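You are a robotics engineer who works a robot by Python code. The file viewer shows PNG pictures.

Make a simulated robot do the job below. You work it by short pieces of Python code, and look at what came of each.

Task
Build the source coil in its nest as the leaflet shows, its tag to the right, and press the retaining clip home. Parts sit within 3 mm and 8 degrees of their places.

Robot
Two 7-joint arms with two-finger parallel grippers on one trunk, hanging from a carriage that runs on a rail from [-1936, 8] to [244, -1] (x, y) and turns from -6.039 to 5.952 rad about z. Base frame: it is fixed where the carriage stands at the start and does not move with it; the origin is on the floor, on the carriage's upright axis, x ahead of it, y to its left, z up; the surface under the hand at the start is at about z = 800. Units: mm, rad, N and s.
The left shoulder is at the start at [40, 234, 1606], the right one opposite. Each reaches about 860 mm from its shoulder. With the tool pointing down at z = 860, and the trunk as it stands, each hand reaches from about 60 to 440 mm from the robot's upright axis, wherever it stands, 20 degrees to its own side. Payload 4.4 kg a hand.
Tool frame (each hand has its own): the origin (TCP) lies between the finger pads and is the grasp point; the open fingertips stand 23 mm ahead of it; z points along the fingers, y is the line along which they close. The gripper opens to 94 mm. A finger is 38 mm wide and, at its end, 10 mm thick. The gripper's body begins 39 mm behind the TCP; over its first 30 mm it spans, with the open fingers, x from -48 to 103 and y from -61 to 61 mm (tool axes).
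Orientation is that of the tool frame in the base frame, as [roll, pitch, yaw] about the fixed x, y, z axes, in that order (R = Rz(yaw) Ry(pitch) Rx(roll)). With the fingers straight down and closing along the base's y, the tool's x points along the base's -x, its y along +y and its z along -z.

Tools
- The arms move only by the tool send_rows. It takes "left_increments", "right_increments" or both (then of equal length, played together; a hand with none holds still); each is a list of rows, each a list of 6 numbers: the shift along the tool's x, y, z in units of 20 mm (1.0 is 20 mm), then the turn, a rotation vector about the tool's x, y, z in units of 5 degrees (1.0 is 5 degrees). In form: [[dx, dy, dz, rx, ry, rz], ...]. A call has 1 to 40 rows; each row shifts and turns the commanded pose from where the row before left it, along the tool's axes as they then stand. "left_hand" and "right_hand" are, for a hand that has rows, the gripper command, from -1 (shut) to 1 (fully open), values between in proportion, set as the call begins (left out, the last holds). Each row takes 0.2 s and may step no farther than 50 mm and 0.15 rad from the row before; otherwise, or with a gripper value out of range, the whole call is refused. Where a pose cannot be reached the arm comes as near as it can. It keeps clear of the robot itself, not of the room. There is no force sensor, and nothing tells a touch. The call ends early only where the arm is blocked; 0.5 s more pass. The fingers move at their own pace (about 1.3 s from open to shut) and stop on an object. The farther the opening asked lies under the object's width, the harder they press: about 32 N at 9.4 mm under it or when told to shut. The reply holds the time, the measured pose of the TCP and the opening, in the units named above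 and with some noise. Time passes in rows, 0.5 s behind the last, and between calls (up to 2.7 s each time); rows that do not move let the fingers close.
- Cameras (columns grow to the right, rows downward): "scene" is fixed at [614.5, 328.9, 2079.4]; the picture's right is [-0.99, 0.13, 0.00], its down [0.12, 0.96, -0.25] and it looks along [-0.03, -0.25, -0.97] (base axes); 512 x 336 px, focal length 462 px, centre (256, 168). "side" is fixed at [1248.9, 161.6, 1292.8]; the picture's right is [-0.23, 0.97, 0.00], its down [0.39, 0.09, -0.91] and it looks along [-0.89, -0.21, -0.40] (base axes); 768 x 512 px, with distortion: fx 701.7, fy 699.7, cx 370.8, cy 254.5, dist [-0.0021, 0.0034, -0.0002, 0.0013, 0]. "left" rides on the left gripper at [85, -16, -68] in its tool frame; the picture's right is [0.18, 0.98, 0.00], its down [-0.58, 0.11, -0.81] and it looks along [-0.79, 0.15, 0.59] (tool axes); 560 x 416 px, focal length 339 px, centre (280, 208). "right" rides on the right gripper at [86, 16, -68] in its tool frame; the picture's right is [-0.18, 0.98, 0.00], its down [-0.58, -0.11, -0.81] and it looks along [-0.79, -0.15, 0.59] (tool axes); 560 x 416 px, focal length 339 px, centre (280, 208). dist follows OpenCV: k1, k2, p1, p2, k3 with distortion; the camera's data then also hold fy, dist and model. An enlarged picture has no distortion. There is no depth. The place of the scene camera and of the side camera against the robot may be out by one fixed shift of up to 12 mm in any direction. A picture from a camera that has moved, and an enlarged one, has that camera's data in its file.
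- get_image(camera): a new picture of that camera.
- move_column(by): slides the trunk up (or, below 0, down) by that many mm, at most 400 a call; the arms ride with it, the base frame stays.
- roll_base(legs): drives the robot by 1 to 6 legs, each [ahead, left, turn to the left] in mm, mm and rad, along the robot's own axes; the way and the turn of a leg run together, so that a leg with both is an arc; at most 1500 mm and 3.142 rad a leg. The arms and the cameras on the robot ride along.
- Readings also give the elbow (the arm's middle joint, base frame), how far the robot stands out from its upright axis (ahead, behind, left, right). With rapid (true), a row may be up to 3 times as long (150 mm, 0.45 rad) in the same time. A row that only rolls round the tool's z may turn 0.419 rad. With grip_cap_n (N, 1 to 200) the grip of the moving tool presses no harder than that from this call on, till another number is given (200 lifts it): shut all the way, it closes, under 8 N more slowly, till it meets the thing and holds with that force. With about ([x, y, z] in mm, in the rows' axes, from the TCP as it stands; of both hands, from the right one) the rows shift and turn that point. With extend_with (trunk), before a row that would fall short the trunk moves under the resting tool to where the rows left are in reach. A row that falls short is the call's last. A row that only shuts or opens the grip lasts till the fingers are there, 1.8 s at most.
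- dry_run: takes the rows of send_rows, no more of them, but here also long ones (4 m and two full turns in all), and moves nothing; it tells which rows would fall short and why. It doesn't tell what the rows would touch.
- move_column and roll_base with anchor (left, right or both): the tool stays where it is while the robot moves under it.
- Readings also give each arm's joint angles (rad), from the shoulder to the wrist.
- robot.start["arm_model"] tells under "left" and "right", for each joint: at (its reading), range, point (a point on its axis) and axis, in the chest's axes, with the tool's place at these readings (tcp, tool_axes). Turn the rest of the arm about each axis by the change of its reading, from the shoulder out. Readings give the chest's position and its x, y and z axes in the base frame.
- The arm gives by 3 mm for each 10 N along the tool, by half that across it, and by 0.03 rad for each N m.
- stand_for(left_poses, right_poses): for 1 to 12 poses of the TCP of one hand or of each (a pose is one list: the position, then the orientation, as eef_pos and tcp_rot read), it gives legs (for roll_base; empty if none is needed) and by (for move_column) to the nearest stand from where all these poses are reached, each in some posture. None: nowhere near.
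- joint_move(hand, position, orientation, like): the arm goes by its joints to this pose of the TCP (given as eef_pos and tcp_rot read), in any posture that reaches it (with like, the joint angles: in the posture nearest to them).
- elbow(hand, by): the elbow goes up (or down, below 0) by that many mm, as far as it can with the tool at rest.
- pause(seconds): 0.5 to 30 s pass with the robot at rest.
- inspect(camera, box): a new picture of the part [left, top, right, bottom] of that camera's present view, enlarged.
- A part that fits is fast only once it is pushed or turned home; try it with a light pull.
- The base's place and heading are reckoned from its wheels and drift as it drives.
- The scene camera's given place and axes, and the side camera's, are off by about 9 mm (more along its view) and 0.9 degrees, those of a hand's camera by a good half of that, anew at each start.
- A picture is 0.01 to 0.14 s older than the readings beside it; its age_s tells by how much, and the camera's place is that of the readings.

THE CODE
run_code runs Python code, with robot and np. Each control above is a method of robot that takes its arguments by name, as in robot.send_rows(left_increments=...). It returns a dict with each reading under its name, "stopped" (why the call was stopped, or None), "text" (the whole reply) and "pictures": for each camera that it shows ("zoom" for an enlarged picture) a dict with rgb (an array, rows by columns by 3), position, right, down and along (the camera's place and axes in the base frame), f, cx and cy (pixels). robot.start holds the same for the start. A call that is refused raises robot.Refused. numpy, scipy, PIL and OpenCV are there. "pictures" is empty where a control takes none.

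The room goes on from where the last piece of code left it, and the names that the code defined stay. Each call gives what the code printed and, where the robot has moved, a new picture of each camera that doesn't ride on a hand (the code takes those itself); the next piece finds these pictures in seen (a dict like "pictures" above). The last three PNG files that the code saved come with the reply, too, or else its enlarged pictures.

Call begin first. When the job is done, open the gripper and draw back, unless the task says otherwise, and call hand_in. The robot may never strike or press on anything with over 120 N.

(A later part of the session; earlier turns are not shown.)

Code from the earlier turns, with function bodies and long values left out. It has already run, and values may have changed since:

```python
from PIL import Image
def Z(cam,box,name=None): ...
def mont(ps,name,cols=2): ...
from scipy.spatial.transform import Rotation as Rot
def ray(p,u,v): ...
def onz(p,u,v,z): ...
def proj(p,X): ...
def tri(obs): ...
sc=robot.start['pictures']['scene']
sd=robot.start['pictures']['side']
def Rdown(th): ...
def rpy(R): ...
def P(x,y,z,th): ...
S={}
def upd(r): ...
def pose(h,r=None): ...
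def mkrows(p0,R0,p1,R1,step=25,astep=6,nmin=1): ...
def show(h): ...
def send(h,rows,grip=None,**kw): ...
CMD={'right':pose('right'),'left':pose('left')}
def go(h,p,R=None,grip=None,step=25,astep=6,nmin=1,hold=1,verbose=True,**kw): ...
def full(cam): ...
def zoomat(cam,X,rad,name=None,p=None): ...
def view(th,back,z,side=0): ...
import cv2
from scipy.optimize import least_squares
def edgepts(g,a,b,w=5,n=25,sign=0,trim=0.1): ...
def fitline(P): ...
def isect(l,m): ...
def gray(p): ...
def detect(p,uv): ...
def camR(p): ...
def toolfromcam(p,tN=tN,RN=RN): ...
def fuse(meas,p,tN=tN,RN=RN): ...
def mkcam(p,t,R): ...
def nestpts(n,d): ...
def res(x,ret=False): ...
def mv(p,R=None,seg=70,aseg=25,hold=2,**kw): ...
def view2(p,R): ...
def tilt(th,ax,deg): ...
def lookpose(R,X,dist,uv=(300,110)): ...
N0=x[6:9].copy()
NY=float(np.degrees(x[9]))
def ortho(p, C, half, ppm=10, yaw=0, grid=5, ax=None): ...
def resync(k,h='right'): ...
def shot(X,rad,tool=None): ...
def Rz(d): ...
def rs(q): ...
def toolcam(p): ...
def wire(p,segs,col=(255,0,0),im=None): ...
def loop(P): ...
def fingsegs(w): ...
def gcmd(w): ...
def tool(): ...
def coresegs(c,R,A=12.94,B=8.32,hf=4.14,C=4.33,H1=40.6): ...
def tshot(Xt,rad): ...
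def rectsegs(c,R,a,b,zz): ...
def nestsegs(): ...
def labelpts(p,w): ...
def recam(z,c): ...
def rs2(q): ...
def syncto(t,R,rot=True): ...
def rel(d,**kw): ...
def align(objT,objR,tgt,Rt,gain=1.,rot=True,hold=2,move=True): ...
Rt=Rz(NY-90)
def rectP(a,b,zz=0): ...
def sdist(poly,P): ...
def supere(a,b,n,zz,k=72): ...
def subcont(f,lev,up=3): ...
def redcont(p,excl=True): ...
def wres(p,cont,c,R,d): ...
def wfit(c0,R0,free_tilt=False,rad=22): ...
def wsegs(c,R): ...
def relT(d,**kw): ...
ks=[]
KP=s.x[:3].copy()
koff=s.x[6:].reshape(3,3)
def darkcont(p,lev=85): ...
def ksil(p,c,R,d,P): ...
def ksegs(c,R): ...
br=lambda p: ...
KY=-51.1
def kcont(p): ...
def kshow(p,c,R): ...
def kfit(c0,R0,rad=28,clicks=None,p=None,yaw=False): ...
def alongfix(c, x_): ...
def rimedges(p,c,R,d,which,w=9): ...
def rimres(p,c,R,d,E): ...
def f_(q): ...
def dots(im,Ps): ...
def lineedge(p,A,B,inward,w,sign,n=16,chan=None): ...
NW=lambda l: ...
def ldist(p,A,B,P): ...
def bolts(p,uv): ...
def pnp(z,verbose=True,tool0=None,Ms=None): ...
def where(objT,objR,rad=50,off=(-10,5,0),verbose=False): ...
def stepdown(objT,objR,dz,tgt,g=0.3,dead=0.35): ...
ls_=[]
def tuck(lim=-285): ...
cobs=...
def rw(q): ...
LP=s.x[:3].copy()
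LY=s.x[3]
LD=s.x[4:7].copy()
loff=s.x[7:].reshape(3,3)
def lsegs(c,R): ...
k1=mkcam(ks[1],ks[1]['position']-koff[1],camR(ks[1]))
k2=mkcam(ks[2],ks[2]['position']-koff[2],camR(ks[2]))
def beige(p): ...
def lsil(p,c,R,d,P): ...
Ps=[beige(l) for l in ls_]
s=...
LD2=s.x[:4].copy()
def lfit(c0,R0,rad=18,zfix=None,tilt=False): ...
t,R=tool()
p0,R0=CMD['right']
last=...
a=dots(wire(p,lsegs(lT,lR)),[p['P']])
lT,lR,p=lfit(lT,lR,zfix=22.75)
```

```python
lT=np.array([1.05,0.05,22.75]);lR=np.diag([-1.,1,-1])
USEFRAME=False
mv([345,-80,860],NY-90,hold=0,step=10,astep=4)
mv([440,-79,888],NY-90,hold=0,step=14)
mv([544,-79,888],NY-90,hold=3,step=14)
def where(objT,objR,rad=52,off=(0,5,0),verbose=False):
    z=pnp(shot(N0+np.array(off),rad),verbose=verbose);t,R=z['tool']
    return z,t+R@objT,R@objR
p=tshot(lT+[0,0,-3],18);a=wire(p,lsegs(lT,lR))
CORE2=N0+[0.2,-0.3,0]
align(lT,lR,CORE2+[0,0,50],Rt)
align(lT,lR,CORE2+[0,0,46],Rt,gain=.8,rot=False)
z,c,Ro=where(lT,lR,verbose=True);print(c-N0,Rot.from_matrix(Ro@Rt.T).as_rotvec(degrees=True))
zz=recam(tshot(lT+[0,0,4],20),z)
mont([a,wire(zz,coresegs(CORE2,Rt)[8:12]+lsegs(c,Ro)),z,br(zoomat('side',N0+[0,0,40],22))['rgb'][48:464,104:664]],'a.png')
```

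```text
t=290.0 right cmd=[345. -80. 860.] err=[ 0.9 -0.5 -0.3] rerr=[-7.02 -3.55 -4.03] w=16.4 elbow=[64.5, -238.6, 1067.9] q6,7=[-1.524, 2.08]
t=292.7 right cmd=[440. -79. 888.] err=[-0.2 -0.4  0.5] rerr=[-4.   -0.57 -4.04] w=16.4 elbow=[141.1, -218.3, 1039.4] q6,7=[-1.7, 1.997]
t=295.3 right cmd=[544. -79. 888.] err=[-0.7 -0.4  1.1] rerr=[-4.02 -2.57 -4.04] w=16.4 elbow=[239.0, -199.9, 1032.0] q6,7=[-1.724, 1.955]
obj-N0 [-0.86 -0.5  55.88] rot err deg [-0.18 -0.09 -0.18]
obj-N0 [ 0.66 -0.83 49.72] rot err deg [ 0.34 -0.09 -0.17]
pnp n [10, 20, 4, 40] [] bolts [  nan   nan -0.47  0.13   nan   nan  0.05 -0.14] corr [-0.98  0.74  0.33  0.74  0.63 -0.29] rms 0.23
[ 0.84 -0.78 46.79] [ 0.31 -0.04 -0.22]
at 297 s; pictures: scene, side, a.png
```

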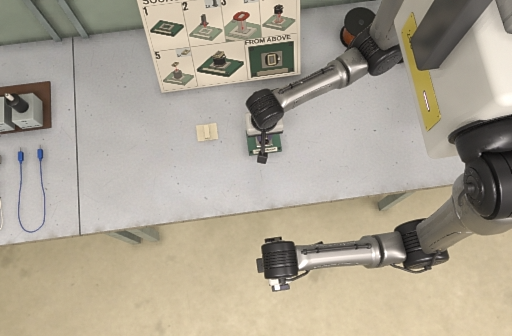

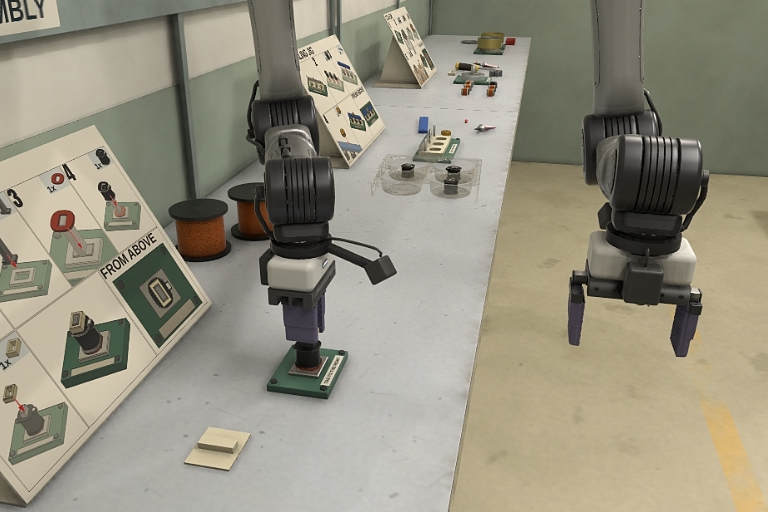

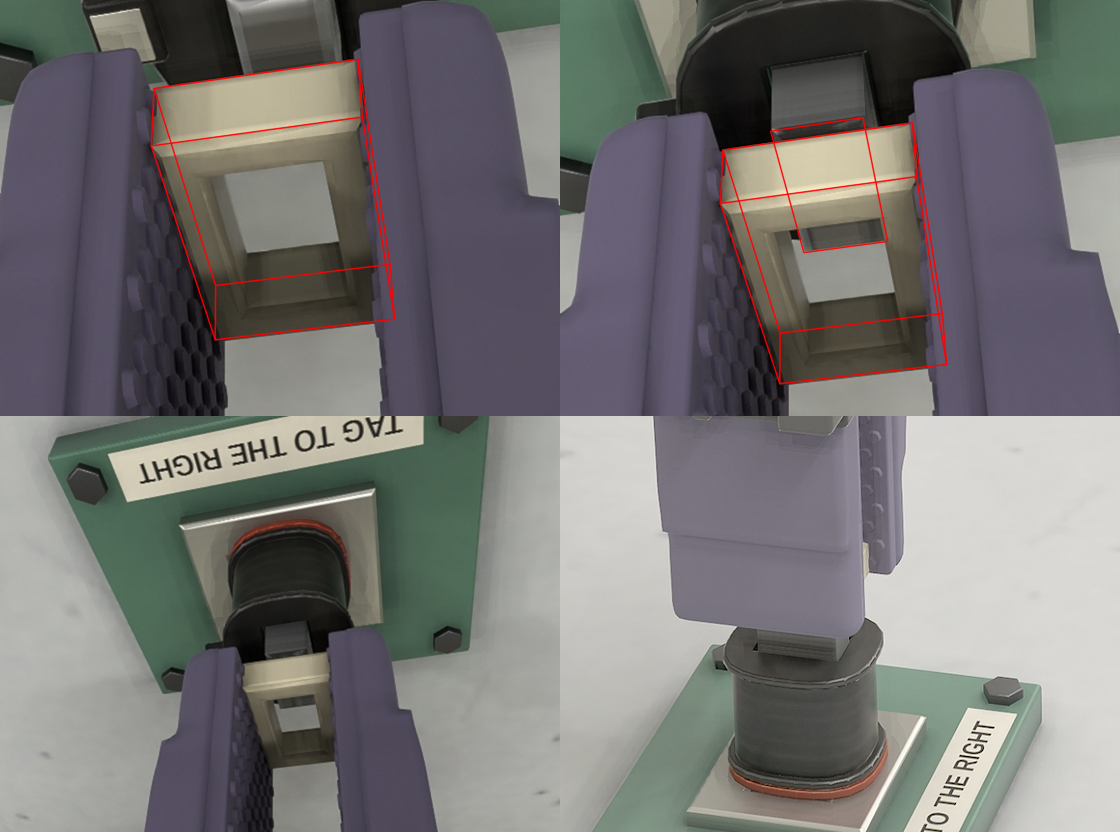

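```python
for dz in(1.2,1.2,1.0,1.0,1.0,1.0):
    z,c,Ro=stepdown(lT,lR,dz,CORE2,g=0.45,dead=0.3)
zz=recam(tshot(lT+[0,0,4],20),z)
mont([wire(zz,coresegs(CORE2,Rt)[8:12]+lsegs(c,Ro)),zz,br(zoomat('side',N0+[0,0,40],22))['rgb'][48:464,104:664]],'a.png')
```

```text
cmd [-0.29  0.22] obj-N0 [ 0.75 -0.81 45.72] w 16.4
cmd [-0.26  0.25] obj-N0 [ 0.78  0.13 44.  ] w 16.4
cmd [-0.26 -0.18] obj-N0 [-0.28 -0.75 43.09] w 16.4
cmd [0.22 0.19] obj-N0 [-0.25 -0.8  41.98] w 16.4
cmd [0.22 0.21] obj-N0 [ 0.75  0.05 40.94] w 16.4
cmd [-0.26 -0.15] obj-N0 [ 0.71  0.12 40.3 ] w 16.4
at 301 s; pictures: scene, side, a.png
```

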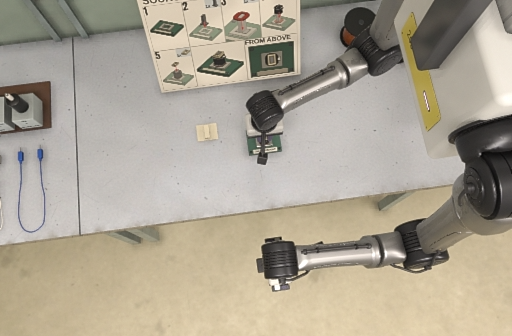

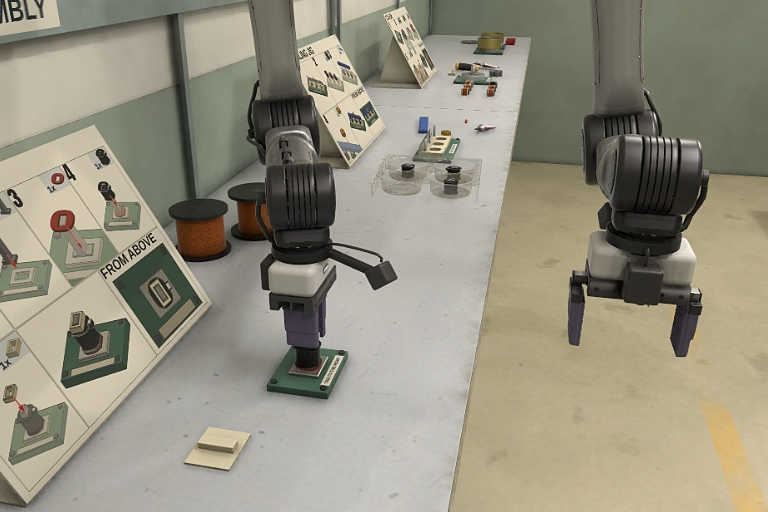

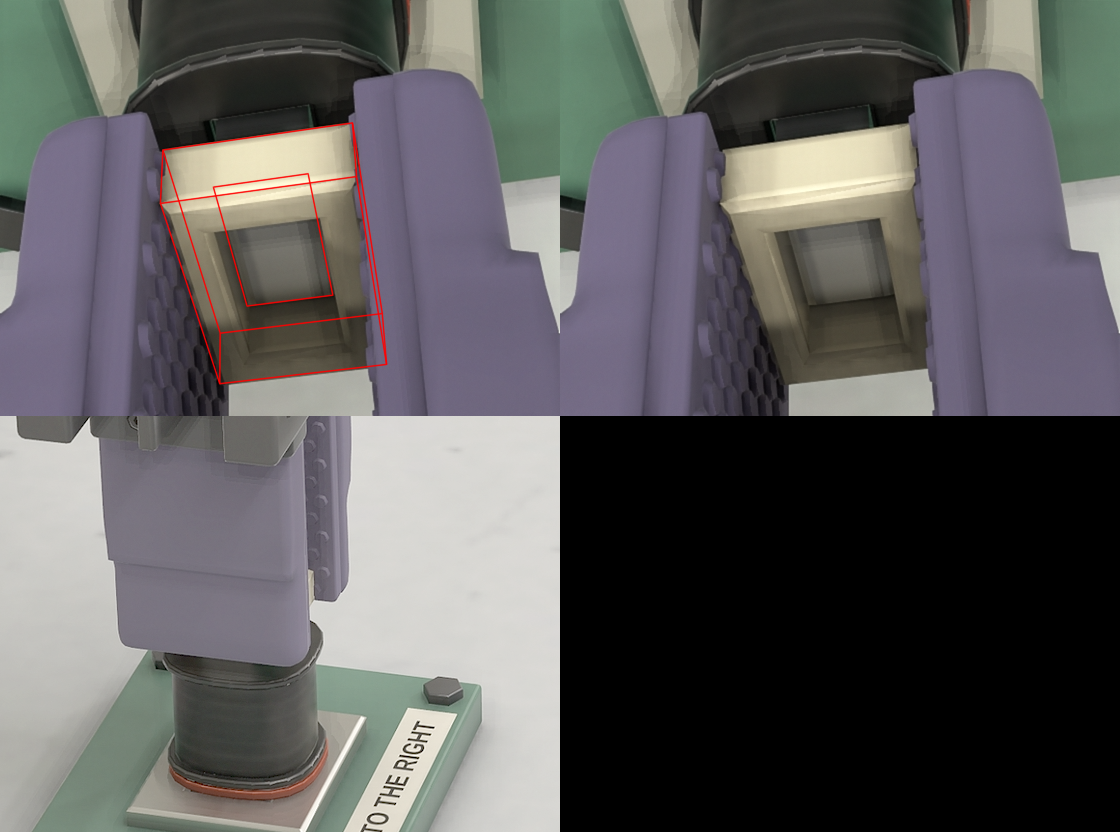

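```python
ims=[]
for i in range(6):
    h0=(c-N0)[2]
    if h0<36.0: break
    z,c,Ro=stepdown(lT,lR,min(1.2,h0-35.5),CORE2,g=0.3,dead=0.4)
zz=recam(tshot(lT+[0,0,4],20),z)
mont([wire(zz,coresegs(CORE2,Rt)[8:12]+lsegs(c,Ro)),zz,br(zoomat('side',N0+[0,0,35],22))['rgb'][48:464,104:664]],'a.png')
```

```text
cmd [-0.15 -0.13] obj-N0 [ 0.67  0.1  38.84] w 16.4
cmd [-0.14 -0.13] obj-N0 [ 0.66  0.1  37.83] w 16.4
cmd [-0.14  0.  ] obj-N0 [ 0.64  0.11 36.79] w 16.4
cmd [-0.13  0.  ] obj-N0 [-0.14  0.25 35.84] w 16.4
at 304 s; pictures: scene, side, a.png
```

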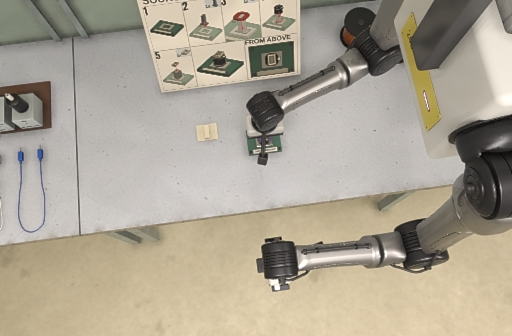

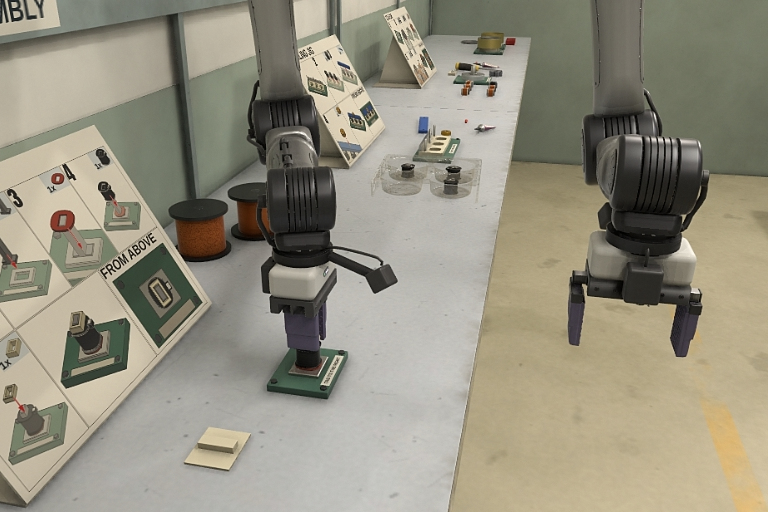

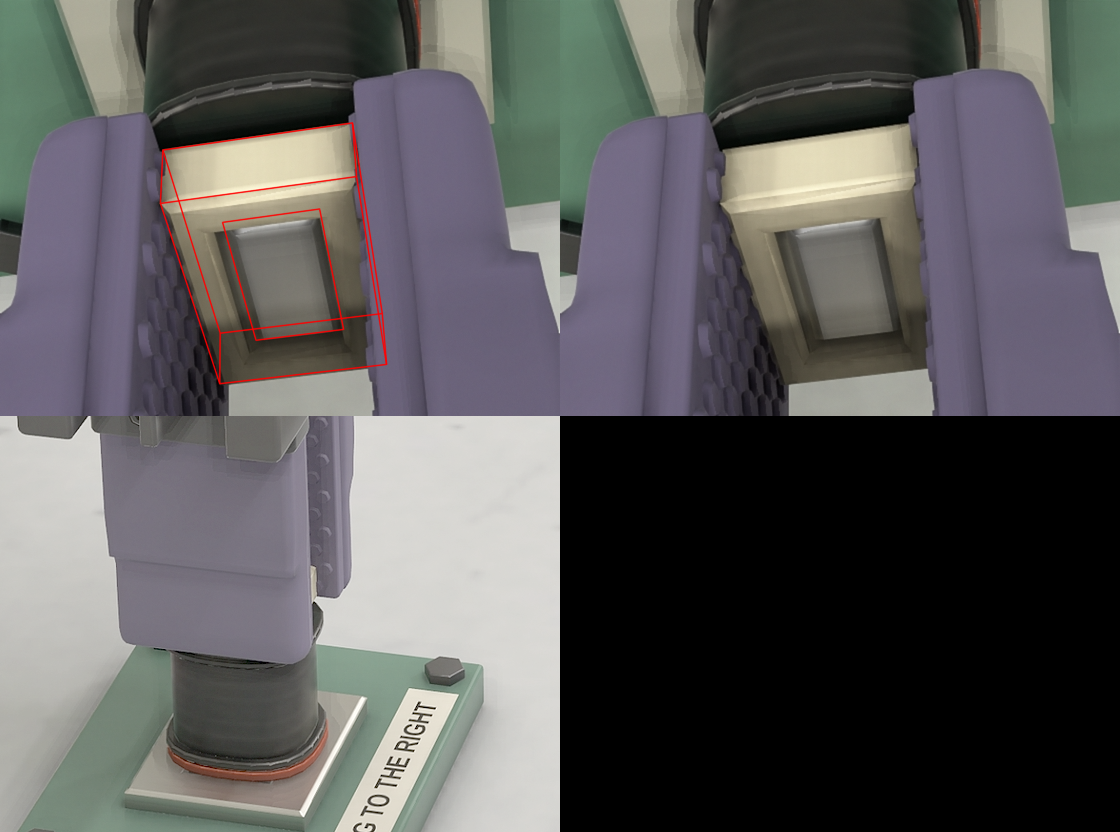

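```python
rel([0,0,0],grip=gcmd(34),hold=5)
z=pnp(shot(N0+[0,5,0],52));zz=recam(tshot(lT+[0,0,4],20),z)
rel([0,0,30],step=10,hold=2)
z2=pnp(shot(N0+[0,5,0],52));zz2=recam(shot(N0+[0,0,32],20),z2)
SBOX=[262,318,354,380]
s_before=Z('side',SBOX)
mont([wire(zz,lsegs(c,Ro)),zz2],'a.png');Image.fromarray(br(s_before)['rgb']).save('b.png')
```

```text
t=305.7 right cmd=[543.53 -78.16 867.95] err=[-0.73 -1.14  0.35] rerr=[ 1.83 -2.2  -8.25] w=34.3 elbow=[239.6, -200.9, 1033.4] q6,7=[-1.658, 1.951]
pnp n [10, 37, 10, 40] [] bolts [  nan   nan -0.31  0.18   nan   nan   nan   nan] corr [ 0.35  1.1  -0.35  0.12  0.04  0.58] rms 0.2
t=306.9 right cmd=[543.53 -78.16 897.95] err=[ 0.47 -0.44  0.15] rerr=[ 1.83 -2.2  -8.25] w=34.3 elbow=[240.0, -203.3, 1031.5] q6,7=[-1.749, 1.96]
pnp n [10, 0, 0, 35] [] bolts [  nan   nan -0.37  0.12   nan   nan -0.11  0.09] corr [ 0.03  0.67 -0.34  0.41 -0.07 -0.52] rms 0.18
at 307 s; pictures: scene, side, a.png, b.png
```

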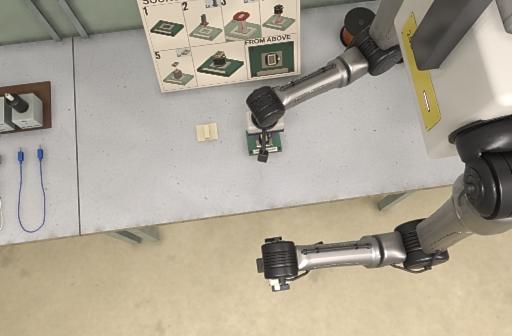

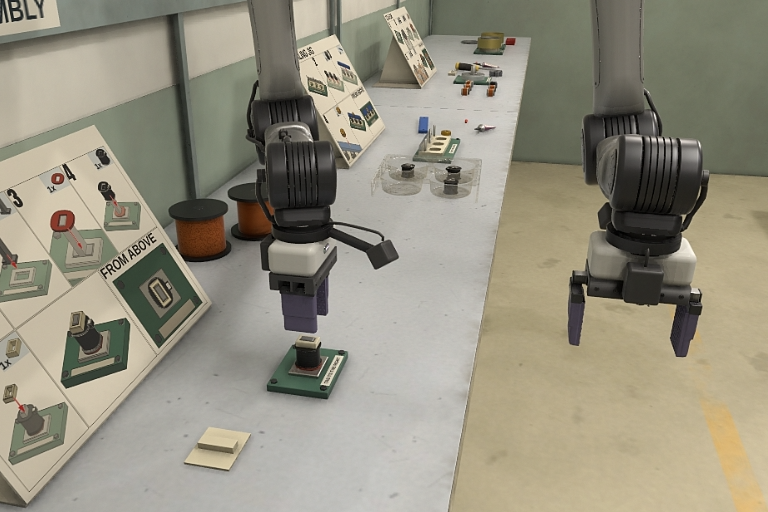

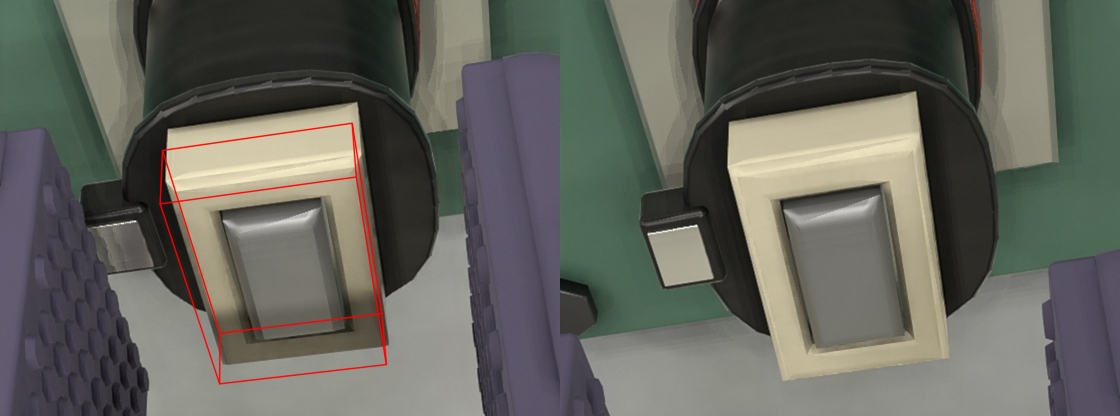

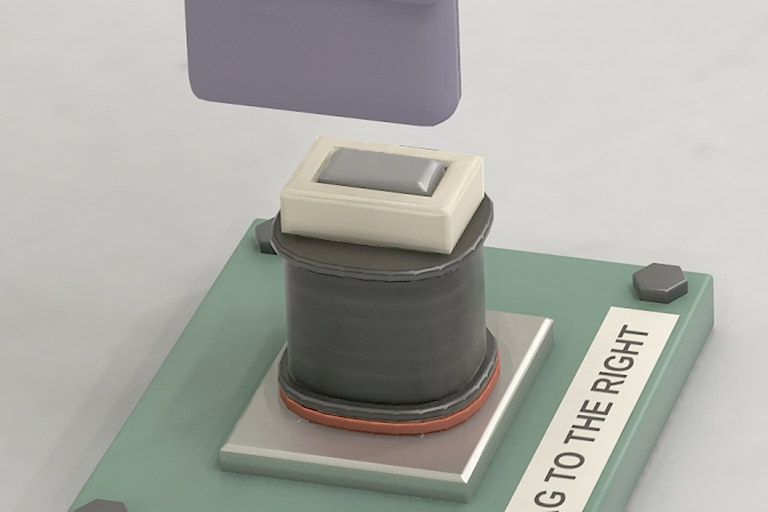

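```python
Ps_=beige(zz2)
s=least_squares(lambda q:lsil(zz2,N0+q[:3],Rz(NY-90+q[3]),LD2,Ps_),[0.2,-0.3,33,0],loss='soft_l1');print('clip ref',s.x,np.median(np.abs(s.fun)))
tipT=np.array([0,0.05,23.6])
rel([0,0,0],grip=gcmd(10),hold=6)
align(tipT,lR,CORE2+[0,0,50],Rt)
align(tipT,lR,CORE2+[0,0,44],Rt,gain=.8,rot=False)
z,c,Ro=align(tipT,lR,CORE2+[0,0,44],Rt,move=False)
for dz in(1.5,1.2,1.2):
    z,c,Ro=stepdown(tipT,lR,dz,CORE2,g=0.4,dead=0.4)
print(CMD['right'][0])
zz=recam(tshot(lT+[0,0,8],20),z)
mont([zz,br(Z('side',SBOX))['rgb'][48:464,104:664]],'a.png')
```

```text
clip ref [ 0.7   2.42 36.16 -0.11] 1.1394360495413025
t=309.5 right cmd=[543.53 -78.16 897.95] err=[ 0.77 -0.64  0.35] rerr=[ 1.83 -2.2  -8.25] w=10.3 elbow=[240.0, -203.3, 1031.5] q6,7=[-1.749, 1.958]
obj-N0 [-0.01 -0.06 64.81] rot err deg [ 0.31 -0.08 -0.21]
obj-N0 [ 0.21 -1.39 50.15] rot err deg [-0.08 -0.02  0.15]
obj-N0 [ 0.14 -0.46 45.14] rot err deg [ 0.   -0.03  0.11]
cmd [0. 0.] obj-N0 [ 0.1  -0.39 43.3 ] w 10.3
cmd [0. 0.] obj-N0 [ 0.06 -0.33 41.66] w 10.3
cmd [0. 0.] obj-N0 [ 0.05 -0.37 40.57] w 10.3
[543.76 -77.4  874.32]
at 313 s; pictures: scene, side, a.png
```

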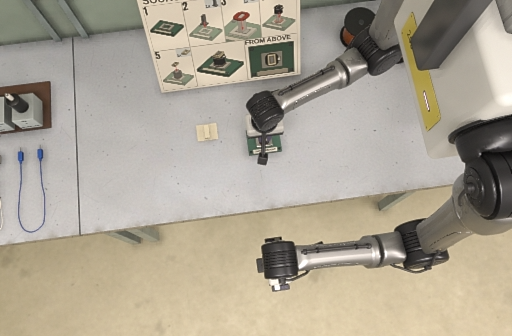

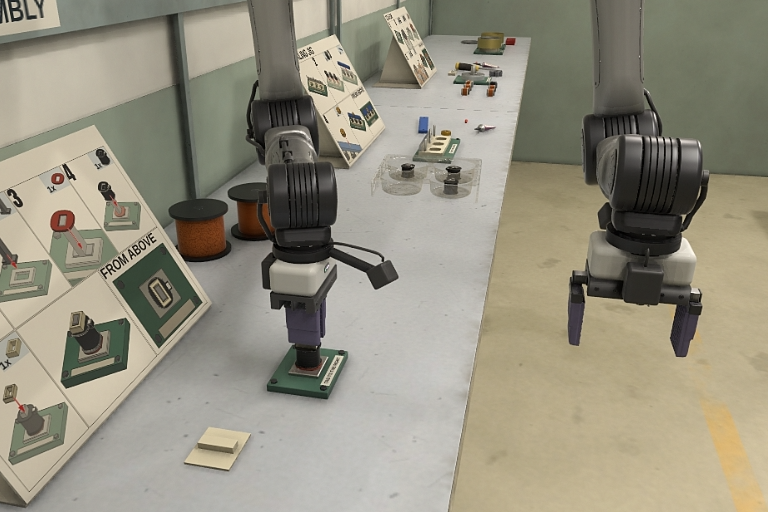

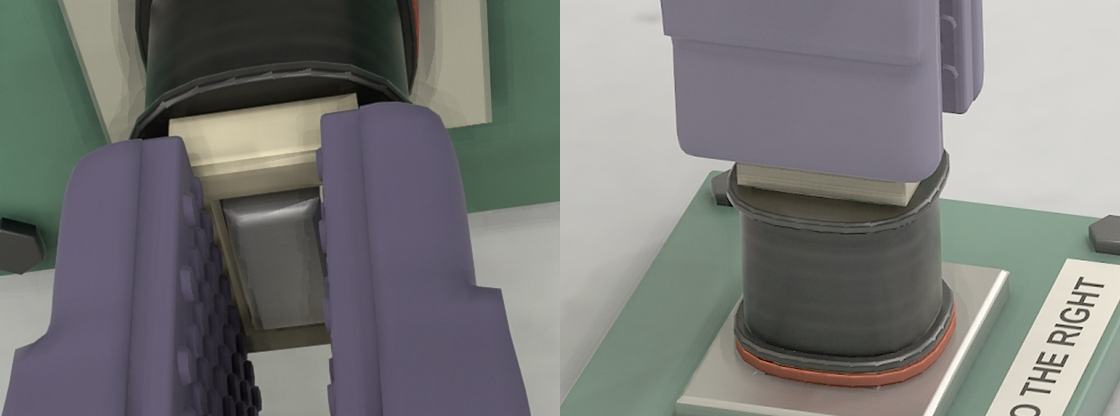

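```python
zc0=CMD['right'][0][2];pics=[]
for i in range(7):
    rel([0,0,-1.5],hold=2,verbose=False)
    z,c,Ro=where(tipT,lR);print(round(zc0-CMD['right'][0][2],1),'tip',c-N0,'rot',Rot.from_matrix(Ro@Rt.T).as_rotvec(degrees=True),'w',S['right_grip_width'])
    pics.append(br(Z('side',SBOX))['rgb'][48:464,104:664])
    if np.linalg.norm((c-CORE2)[:2])>1.8: print('drift');break
zz=recam(tshot(lT+[0,0,8],20),z)
mont([pics[0],pics[len(pics)//2],pics[-1],zz],'a.png')
```

```text
1.5 tip [ 0.19 -0.41 40.9 ] rot [ 0.02 -0.03  0.1 ] w 10.3
3.0 tip [ 0.32 -0.38 40.81] rot [ 0.06 -0.05  0.09] w 10.3
4.5 tip [ 0.31 -0.29 40.83] rot [ 0.01 -0.05  0.1 ] w 10.3
6.0 tip [ 0.42 -0.29 40.77] rot [0.04 0.03 0.12] w 10.3
7.5 tip [ 0.46 -0.28 40.72] rot [0.06 0.06 0.12] w 10.3
9.0 tip [ 0.52 -0.24 40.69] rot [0.08 0.11 0.11] w 10.3
10.5 tip [ 0.58 -0.17 40.67] rot [0.07 0.13 0.11] w 10.3
at 318 s; pictures: scene, side, a.png
```

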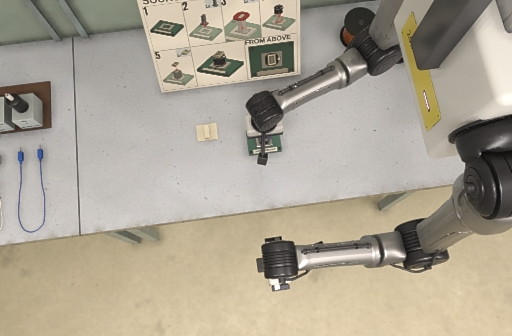

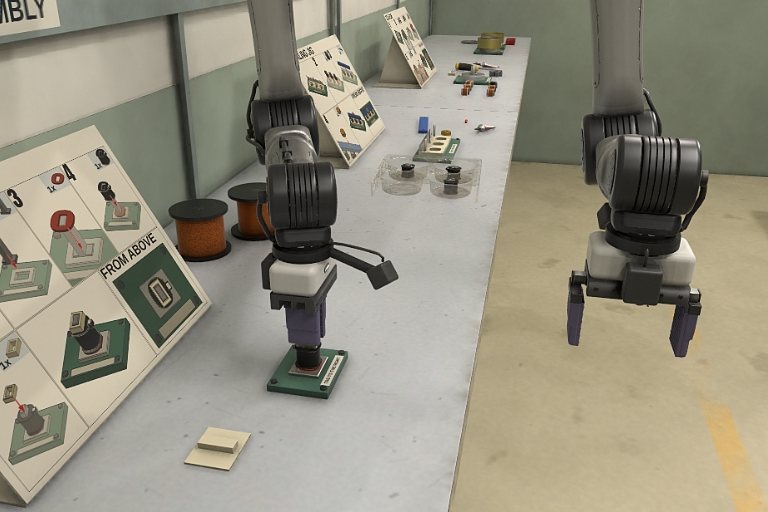

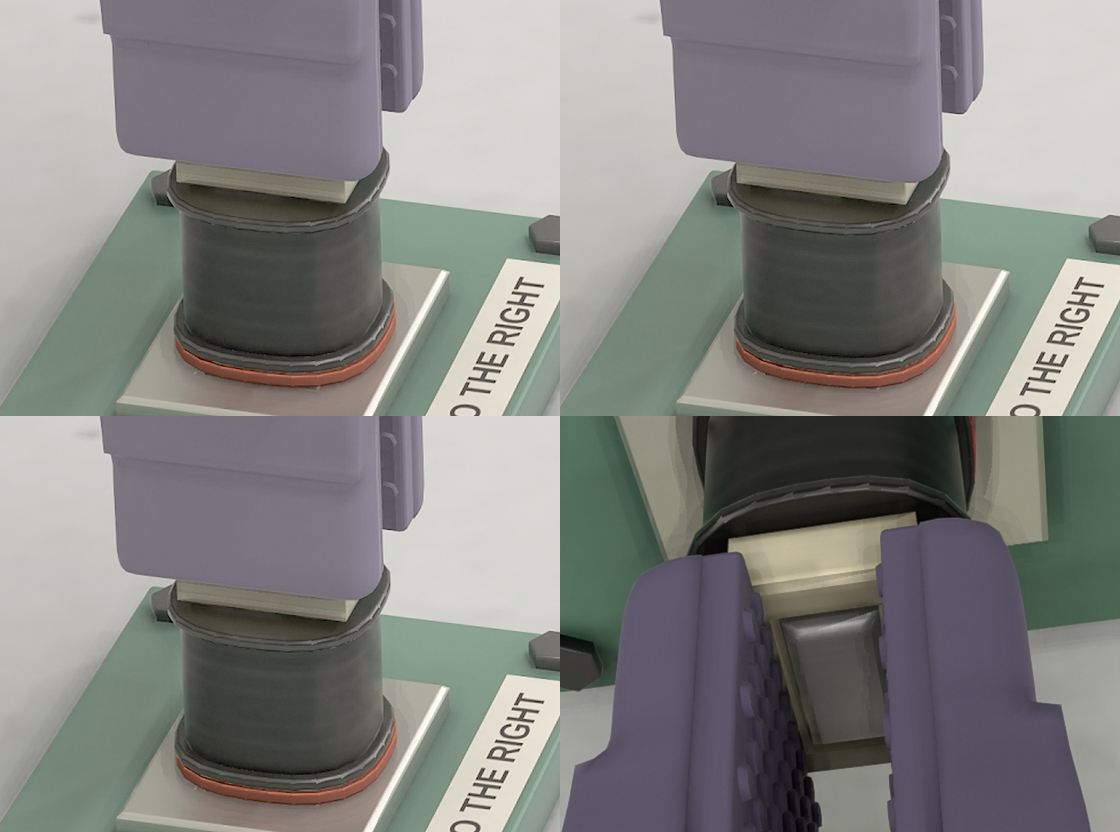

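```python
go('right',CMD['right'][0]*[1,1,0]+[0,0,zc0+6],step=3,hold=2,verbose=False)
rel([0,0,14],grip=gcmd(30),hold=4,verbose=False)
s_after=Z('side',SBOX)
align(tipT,lR,CORE2+[0,0,44],Rt,rot=False)
align(tipT,lR,CORE2+[0,0,38],Rt,gain=.9,rot=False)
align(tipT,lR,CORE2+[0,0,35.5],Rt,gain=.8,rot=False)
z,c,Ro=align(tipT,lR,CORE2+[0,0,35.5],Rt,move=False)
rel([0,0,0],grip=-1,hold=8,grip_cap_n=10)
z,c,Ro=align(tipT,lR,CORE2,Rt,move=False)
sp=[Z('side',SBOX)];hp=[tshot(lT+[0,0,10],24)]
for i in range(2):
    rel([0,0,1.0],hold=2,verbose=False)
    z,c,Ro=align(tipT,lR,CORE2,Rt,move=False)
sp.append(Z('side',SBOX));hp.append(tshot(lT+[0,0,10],24))
cr=lambda p:br(p)['rgb'][70:486,104:664]
mont([cr(s_before),cr(s_after),cr(sp[0]),cr(sp[1]),hp[0],hp[1]],'a.png')
```

```text
obj-N0 [ 0.67 -0.69 60.97] rot err deg [-0.07 -0.02  0.11]
obj-N0 [-0.28 -0.37 43.25] rot err deg [ 0.05 -0.08  0.13]
obj-N0 [ 0.73 -0.71 39.17] rot err deg [-0.03  0.03  0.13]
obj-N0 [-0.16 -0.37 36.43] rot err deg [-0.04 -0.04  0.13]
t=326.8 right cmd=[543.3  -76.62 869.69] err=[ 0.5  -1.18  1.11] rerr=[ 1.23 -5.56 -5.95] w=16.6 elbow=[240.7, -199.5, 1028.9] q6,7=[-1.667, 1.946]
obj-N0 [-0.27 -0.46 36.4 ] rot err deg [-0.02 -0.03  0.13]
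obj-N0 [-0.27 -0.5  36.6 ] rot err deg [-0.02  0.01  0.12]
obj-N0 [-0.53 -0.23 37.64] rot err deg [-0.07 -0.05  0.11]
at 328 s; pictures: scene, side, a.png
```

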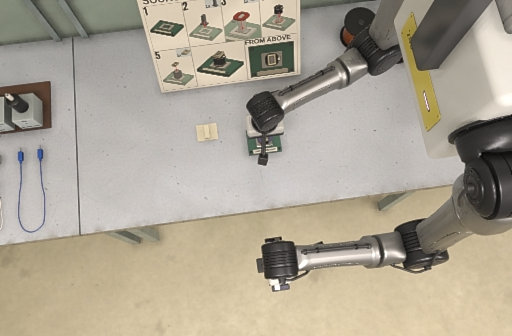

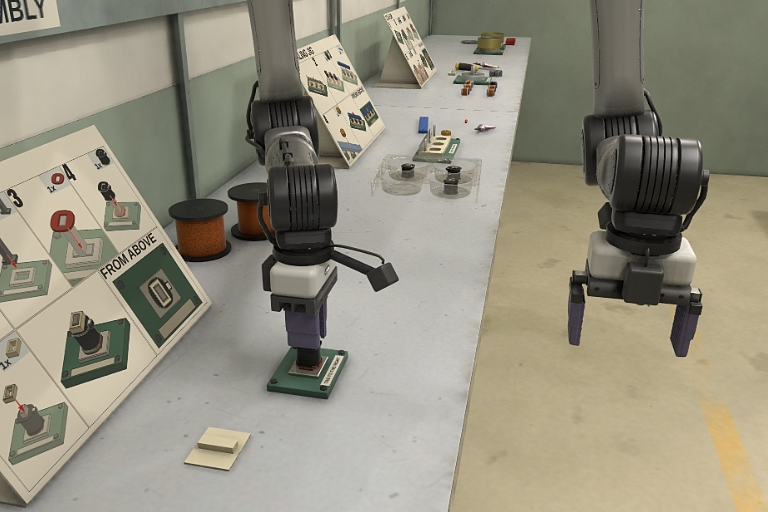

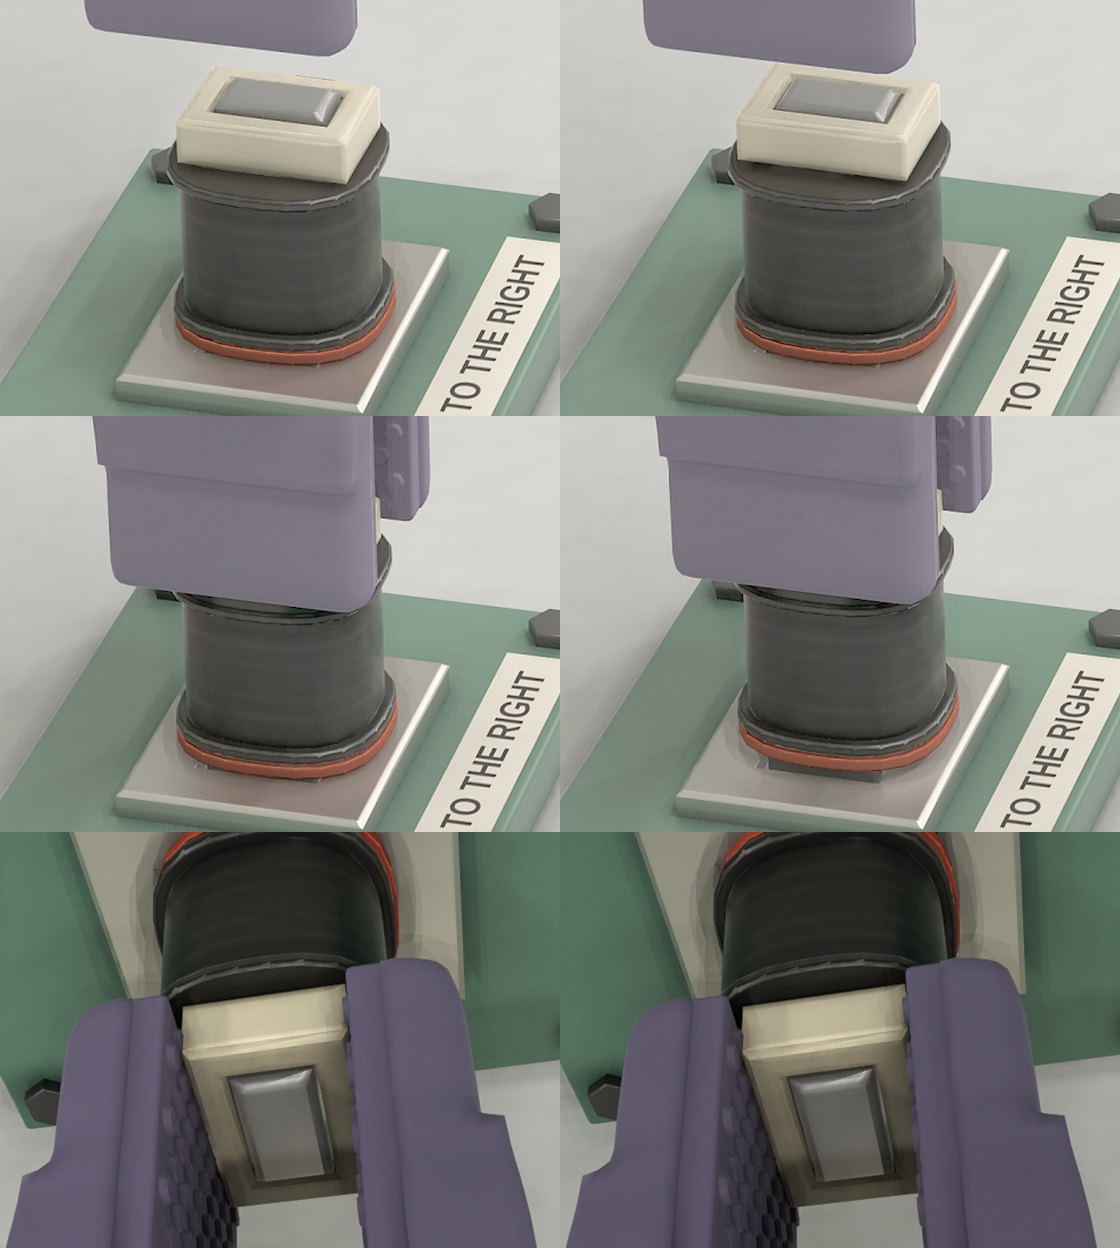

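```python
rel([0.2,0,-3.0],nmin=3,hold=2,verbose=False)
z,c,Ro=align(tipT,lR,CORE2,Rt,move=False)
rel([0,0,0.6],hold=1,verbose=False)
rel([0,0,0],grip=gcmd(30),hold=5)
rel([0,0,16],step=6,hold=1,verbose=False)
rel([0,0,0],grip=gcmd(10.5),hold=5,grip_cap_n=200)
align(tipT,lR,CORE2+[0,0,45],Rt,gain=.9,rot=False)
z,c,Ro=align(tipT,lR,CORE2,Rt,move=False)
for dz in(1.5,1.5):
    z,c,Ro=stepdown(tipT,lR,dz,CORE2,g=0.4,dead=0.4)
rel([0,0,-((c-N0)[2]-40.9)-4.5],step=1.5,hold=2,verbose=False)
z,c,Ro=align(tipT,lR,CORE2,Rt,move=False)
rel([0,0,12],step=3,hold=0,verbose=False)
rel([0,0,25],step=10,hold=0,verbose=False)
mv([544,-40,900],-90,grip=1,hold=4)
n0=pnp(shot(N0+[0,5,0],52));c0_=recam(shot(N0+[0,0,22],27),n0)
mv([505,-72,900],-15,hold=3)
n1=pnp(shot(N0+[0,0,0],52));c1_=recam(shot(N0+[0,0,22],27),n1)
s_fin=Z('side',SBOX)
mont([br(n0),br(n1),br(c0_),br(c1_),cr(s_after),cr(s_fin)],'a.png')
```

```text
obj-N0 [-0.35 -0.31 36.36] rot err deg [0.03 0.03 0.1 ]
t=331.6 right cmd=[543.5  -76.62 869.29] err=[-0.   -0.18 -0.89] rerr=[-0.77 -3.56 -5.95] w=29.8 elbow=[242.3, -201.3, 1030.1] q6,7=[-1.669, 1.96]
t=334.5 right cmd=[543.5  -76.62 885.29] err=[-0.5  -1.08 -1.29] rerr=[-0.77 -5.56 -5.95] w=10.4 elbow=[242.3, -201.3, 1030.1] q6,7=[-1.714, 1.953]
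obj-N0 [-0.15  0.   50.54] rot err deg [-0.1  -0.02  0.09]
obj-N0 [-0.07 -0.06 45.39] rot err deg [-0.1   0.02  0.07]
cmd [0. 0.] obj-N0 [-0.06 -0.   44.35] w 10.4
cmd [0. 0.] obj-N0 [-0.11 -0.71 42.68] w 10.4
obj-N0 [ 0.3  -1.24 40.83] rot err deg [-0.03  0.04  0.1 ]
t=341.6 right cmd=[544. -40. 900.] err=[ 1.9 -0.2 -0.3] rerr=[-1.   -2.59 -3.8 ] w=94.0 elbow=[251.5, -175.7, 1034.7] q6,7=[-1.745, 1.993]
pnp n [10, 40, 10, 40] [] bolts [-0.48 -0.38 -0.24  0.09  0.15 -0.16  0.13 -0.44] corr [ 0.68 -0.06 -0.51  1.77  0.09  0.55] rms 0.2
t=346.0 right cmd=[505. -72. 900.] err=[ 1.1 -1.2 -0.9] rerr=[-1.8  -0.55 -4.79] w=94.0 elbow=[278.3, -301.1, 1036.6] q6,7=[-1.731, 1.087]
pnp n [10, 40, 10, 40] [] bolts [-0.08  0.09   nan   nan -0.1  -0.3    nan   nan] corr [-0.66  0.61 -0.1   0.23  0.61  0.12] rms 0.15
at 346 s; pictures: scene, side, a.png
```

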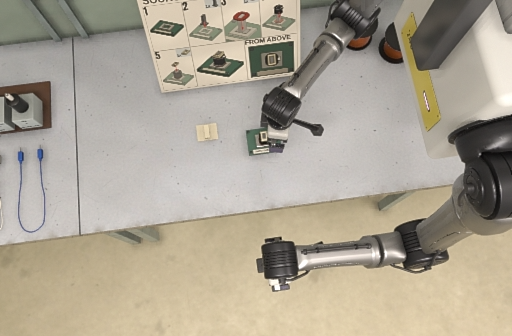

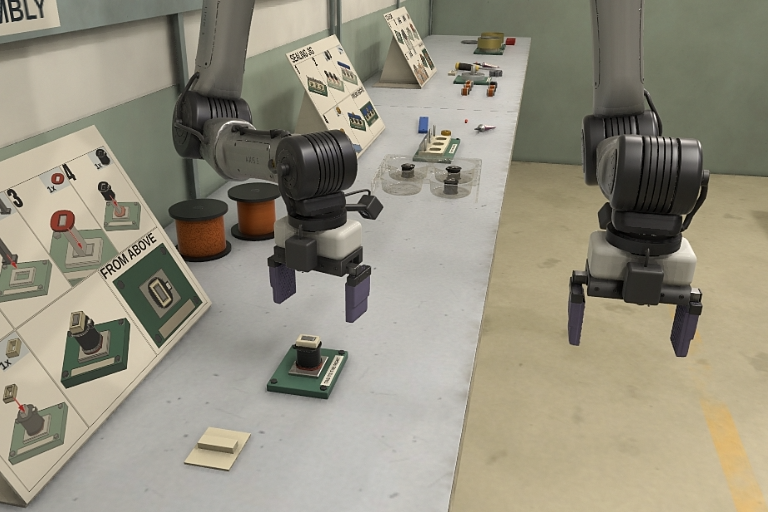

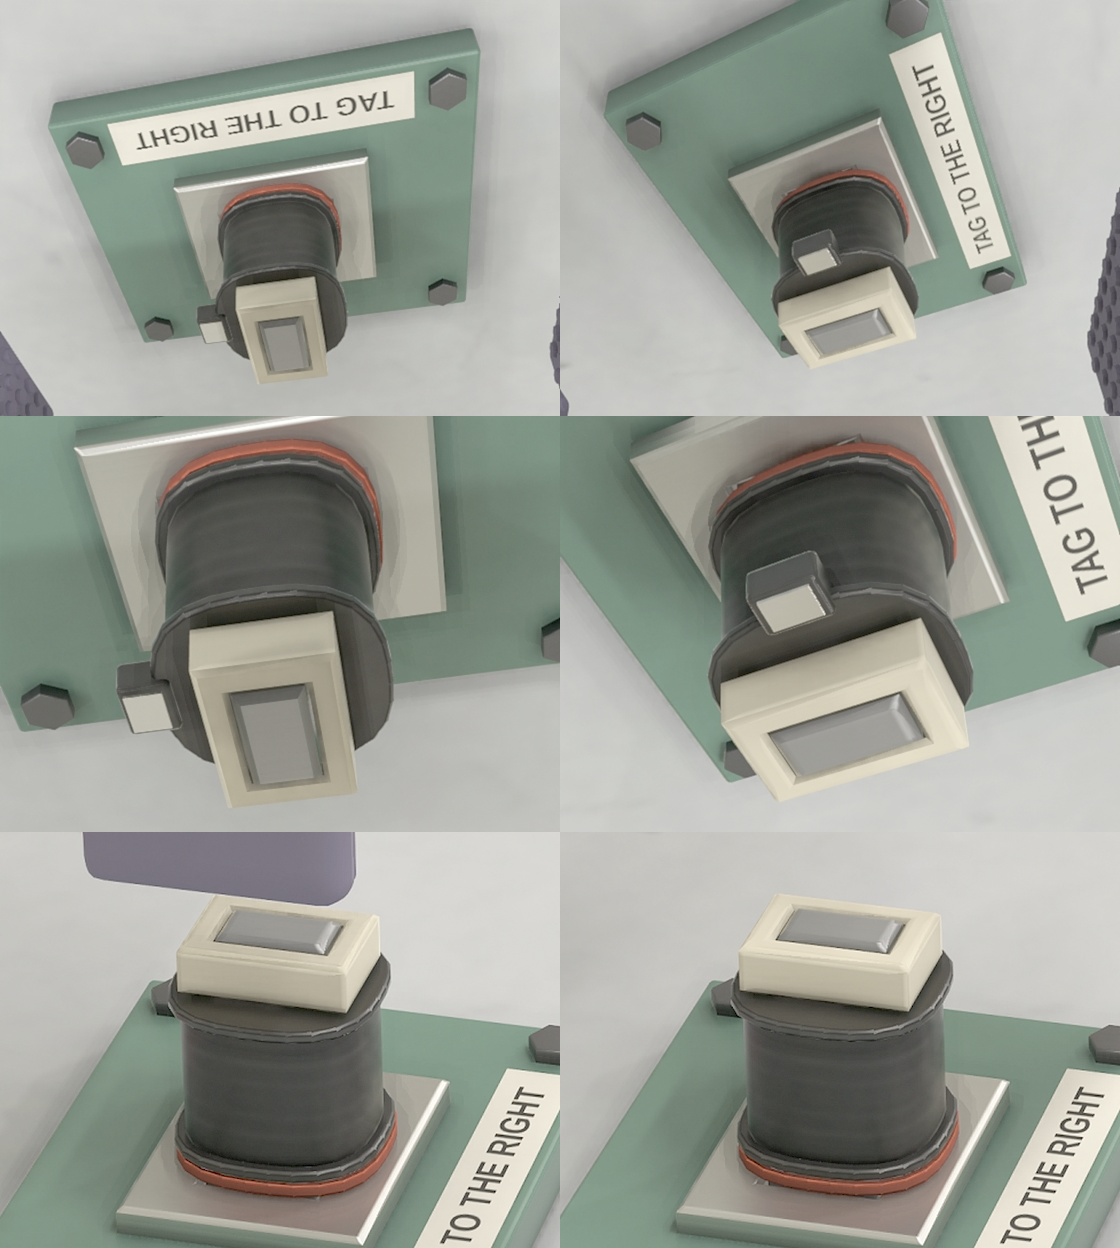

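```python
mv([490,-40,930],-50,hold=0)
mv([430,0,950],-60,hold=2)
r=upd(robot.move_column(by=150));show('right');show('left')
f_sc=full('scene');f_sd=full('side')
mont([sc,f_sc],'a.png')
za=Z('scene',[222,112,307,168]);zb=Z('scene',[225,30,310,86])
mont([za,zb],'b.png')
# leaflet shift from matched features on its plane (side camera, start vs now)
g0=cv2.cvtColor(sd['rgb'],cv2.COLOR_RGB2GRAY);g1=cv2.cvtColor(f_sd['rgb'],cv2.COLOR_RGB2GRAY)
sift=cv2.SIFT_create();m=np.zeros_like(g0);cv2.fillPoly(m,[np.int32([[0,165],[120,125],[232,301],[38,500],[0,450]])],255)
k0,d0=sift.detectAndCompute(g0,m);k1_,d1=sift.detectAndCompute(g1,m)
ms=[a for a,b_ in cv2.BFMatcher().knnMatch(d0,d1,k=2) if a.distance<.7*b_.distance]
A0=np.array([381.45,-260.1,800]);B0=np.array([797.85,-284.3,800]);ex=(B0-A0)/np.linalg.norm(B0-A0);ey=np.array([-ex[1],ex[0],0]);nrm=ey*np.sin(np.radians(62))+np.array([0,0,np.cos(np.radians(62))])
X0=[];U1=[]
for a in ms:
    o,d=ray(sd,*k0[a.queryIdx].pt);X0.append(o+d*((A0-o)@nrm)/(d@nrm));U1.append(k1_[a.trainIdx].pt)
X0=np.array(X0);U1=np.array(U1);Cc=(A0+B0)/2-ey*75
s=least_squares(lambda q:(proj(sd,(X0-Cc)@Rz(q[2]).T+Cc+[q[0],q[1],0])-U1).ravel(),[25,-10,4],loss='cauchy');print(len(ms),'leaflet centre shift, turn',s.x,np.median(np.abs(s.fun)))
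for P_ in(A0,B0,A0-ey*160,B0-ey*160): print(np.linalg.norm((Rz(s.x[2])-np.eye(3))@(P_-Cc)+[s.x[0],s.x[1],0]).round(1))
```

```text
tuck [278.3, -301.1, 1036.6] -> [271.8, -296.3, 1035.9] None
t=348.9 right cmd=[490. -40. 930.] err=[ 0.5 -1.9 -1.1] rerr=[-0.38  0.45 -2.93] w=94.0 elbow=[228.7, -228.6, 1028.2] q6,7=[-1.852, 1.497]
t=350.7 right cmd=[430.   0. 950.] err=[-1.  -0.6 -0.9] rerr=[ 1.29 -2.25 -3.4 ] w=94.0 elbow=[175.6, -189.8, 1035.7] q6,7=[-1.895, 1.682]
t=353.1 right p=[ 429.9    1.3 1100.1] th=-60.19 zaxis=[    2.     1. -1000.] w=94.0 elbow=[179.0, -195.2, 1183.7] q=[-0.201, -0.054, -0.714, 2.026, -0.183, -1.902, 1.693]
t=353.1 left p=[ 567.3  280.5 1079.2] th=0.38 zaxis=[   -0.     1. -1000.] w=94.2 elbow=[245.1, 287.9, 1181.4] q=[-0.037, 0.143, 0.009, 1.885, 0.148, -1.847, 0.038]
136 leaflet centre shift, turn [27.48 -9.59  3.76] 0.1499792385211265
32.1
23.3
40.2
33.6
at 353 s; pictures: scene, side, a.png, b.png
```

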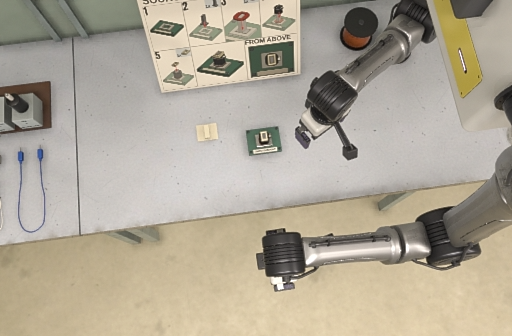

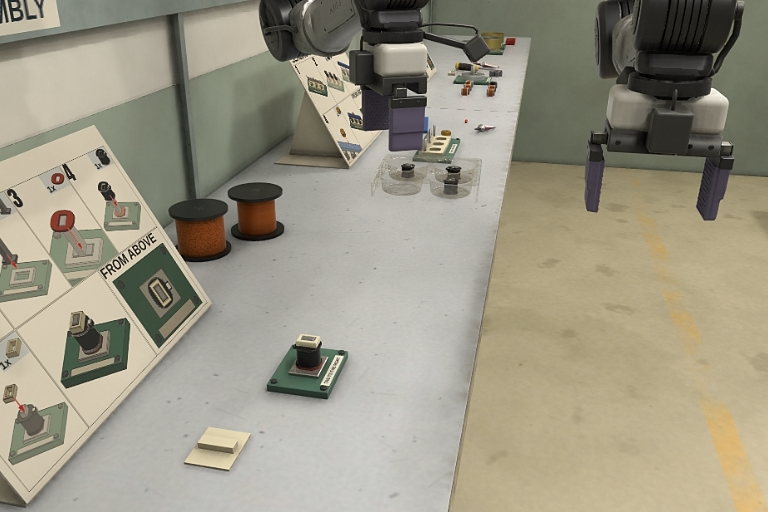

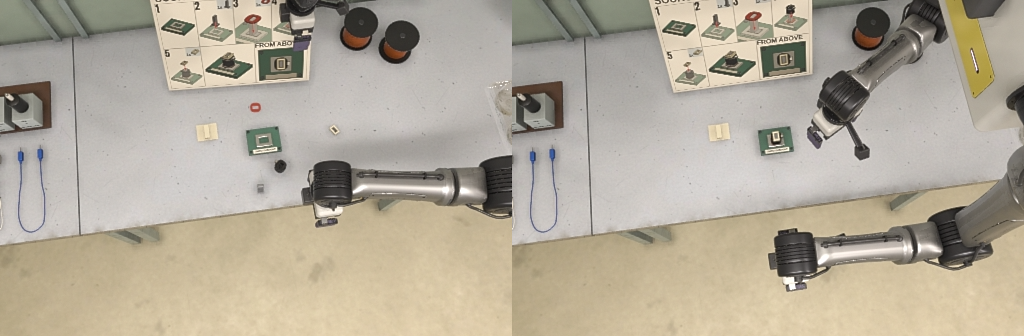

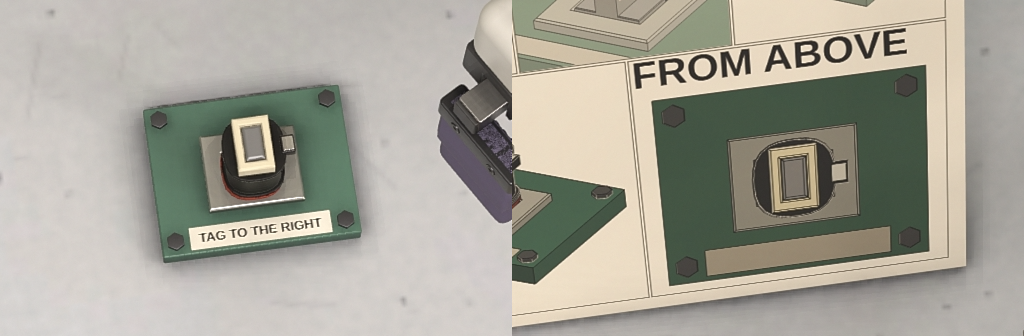

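Request:
hand_in()

```text
Handed in.
```

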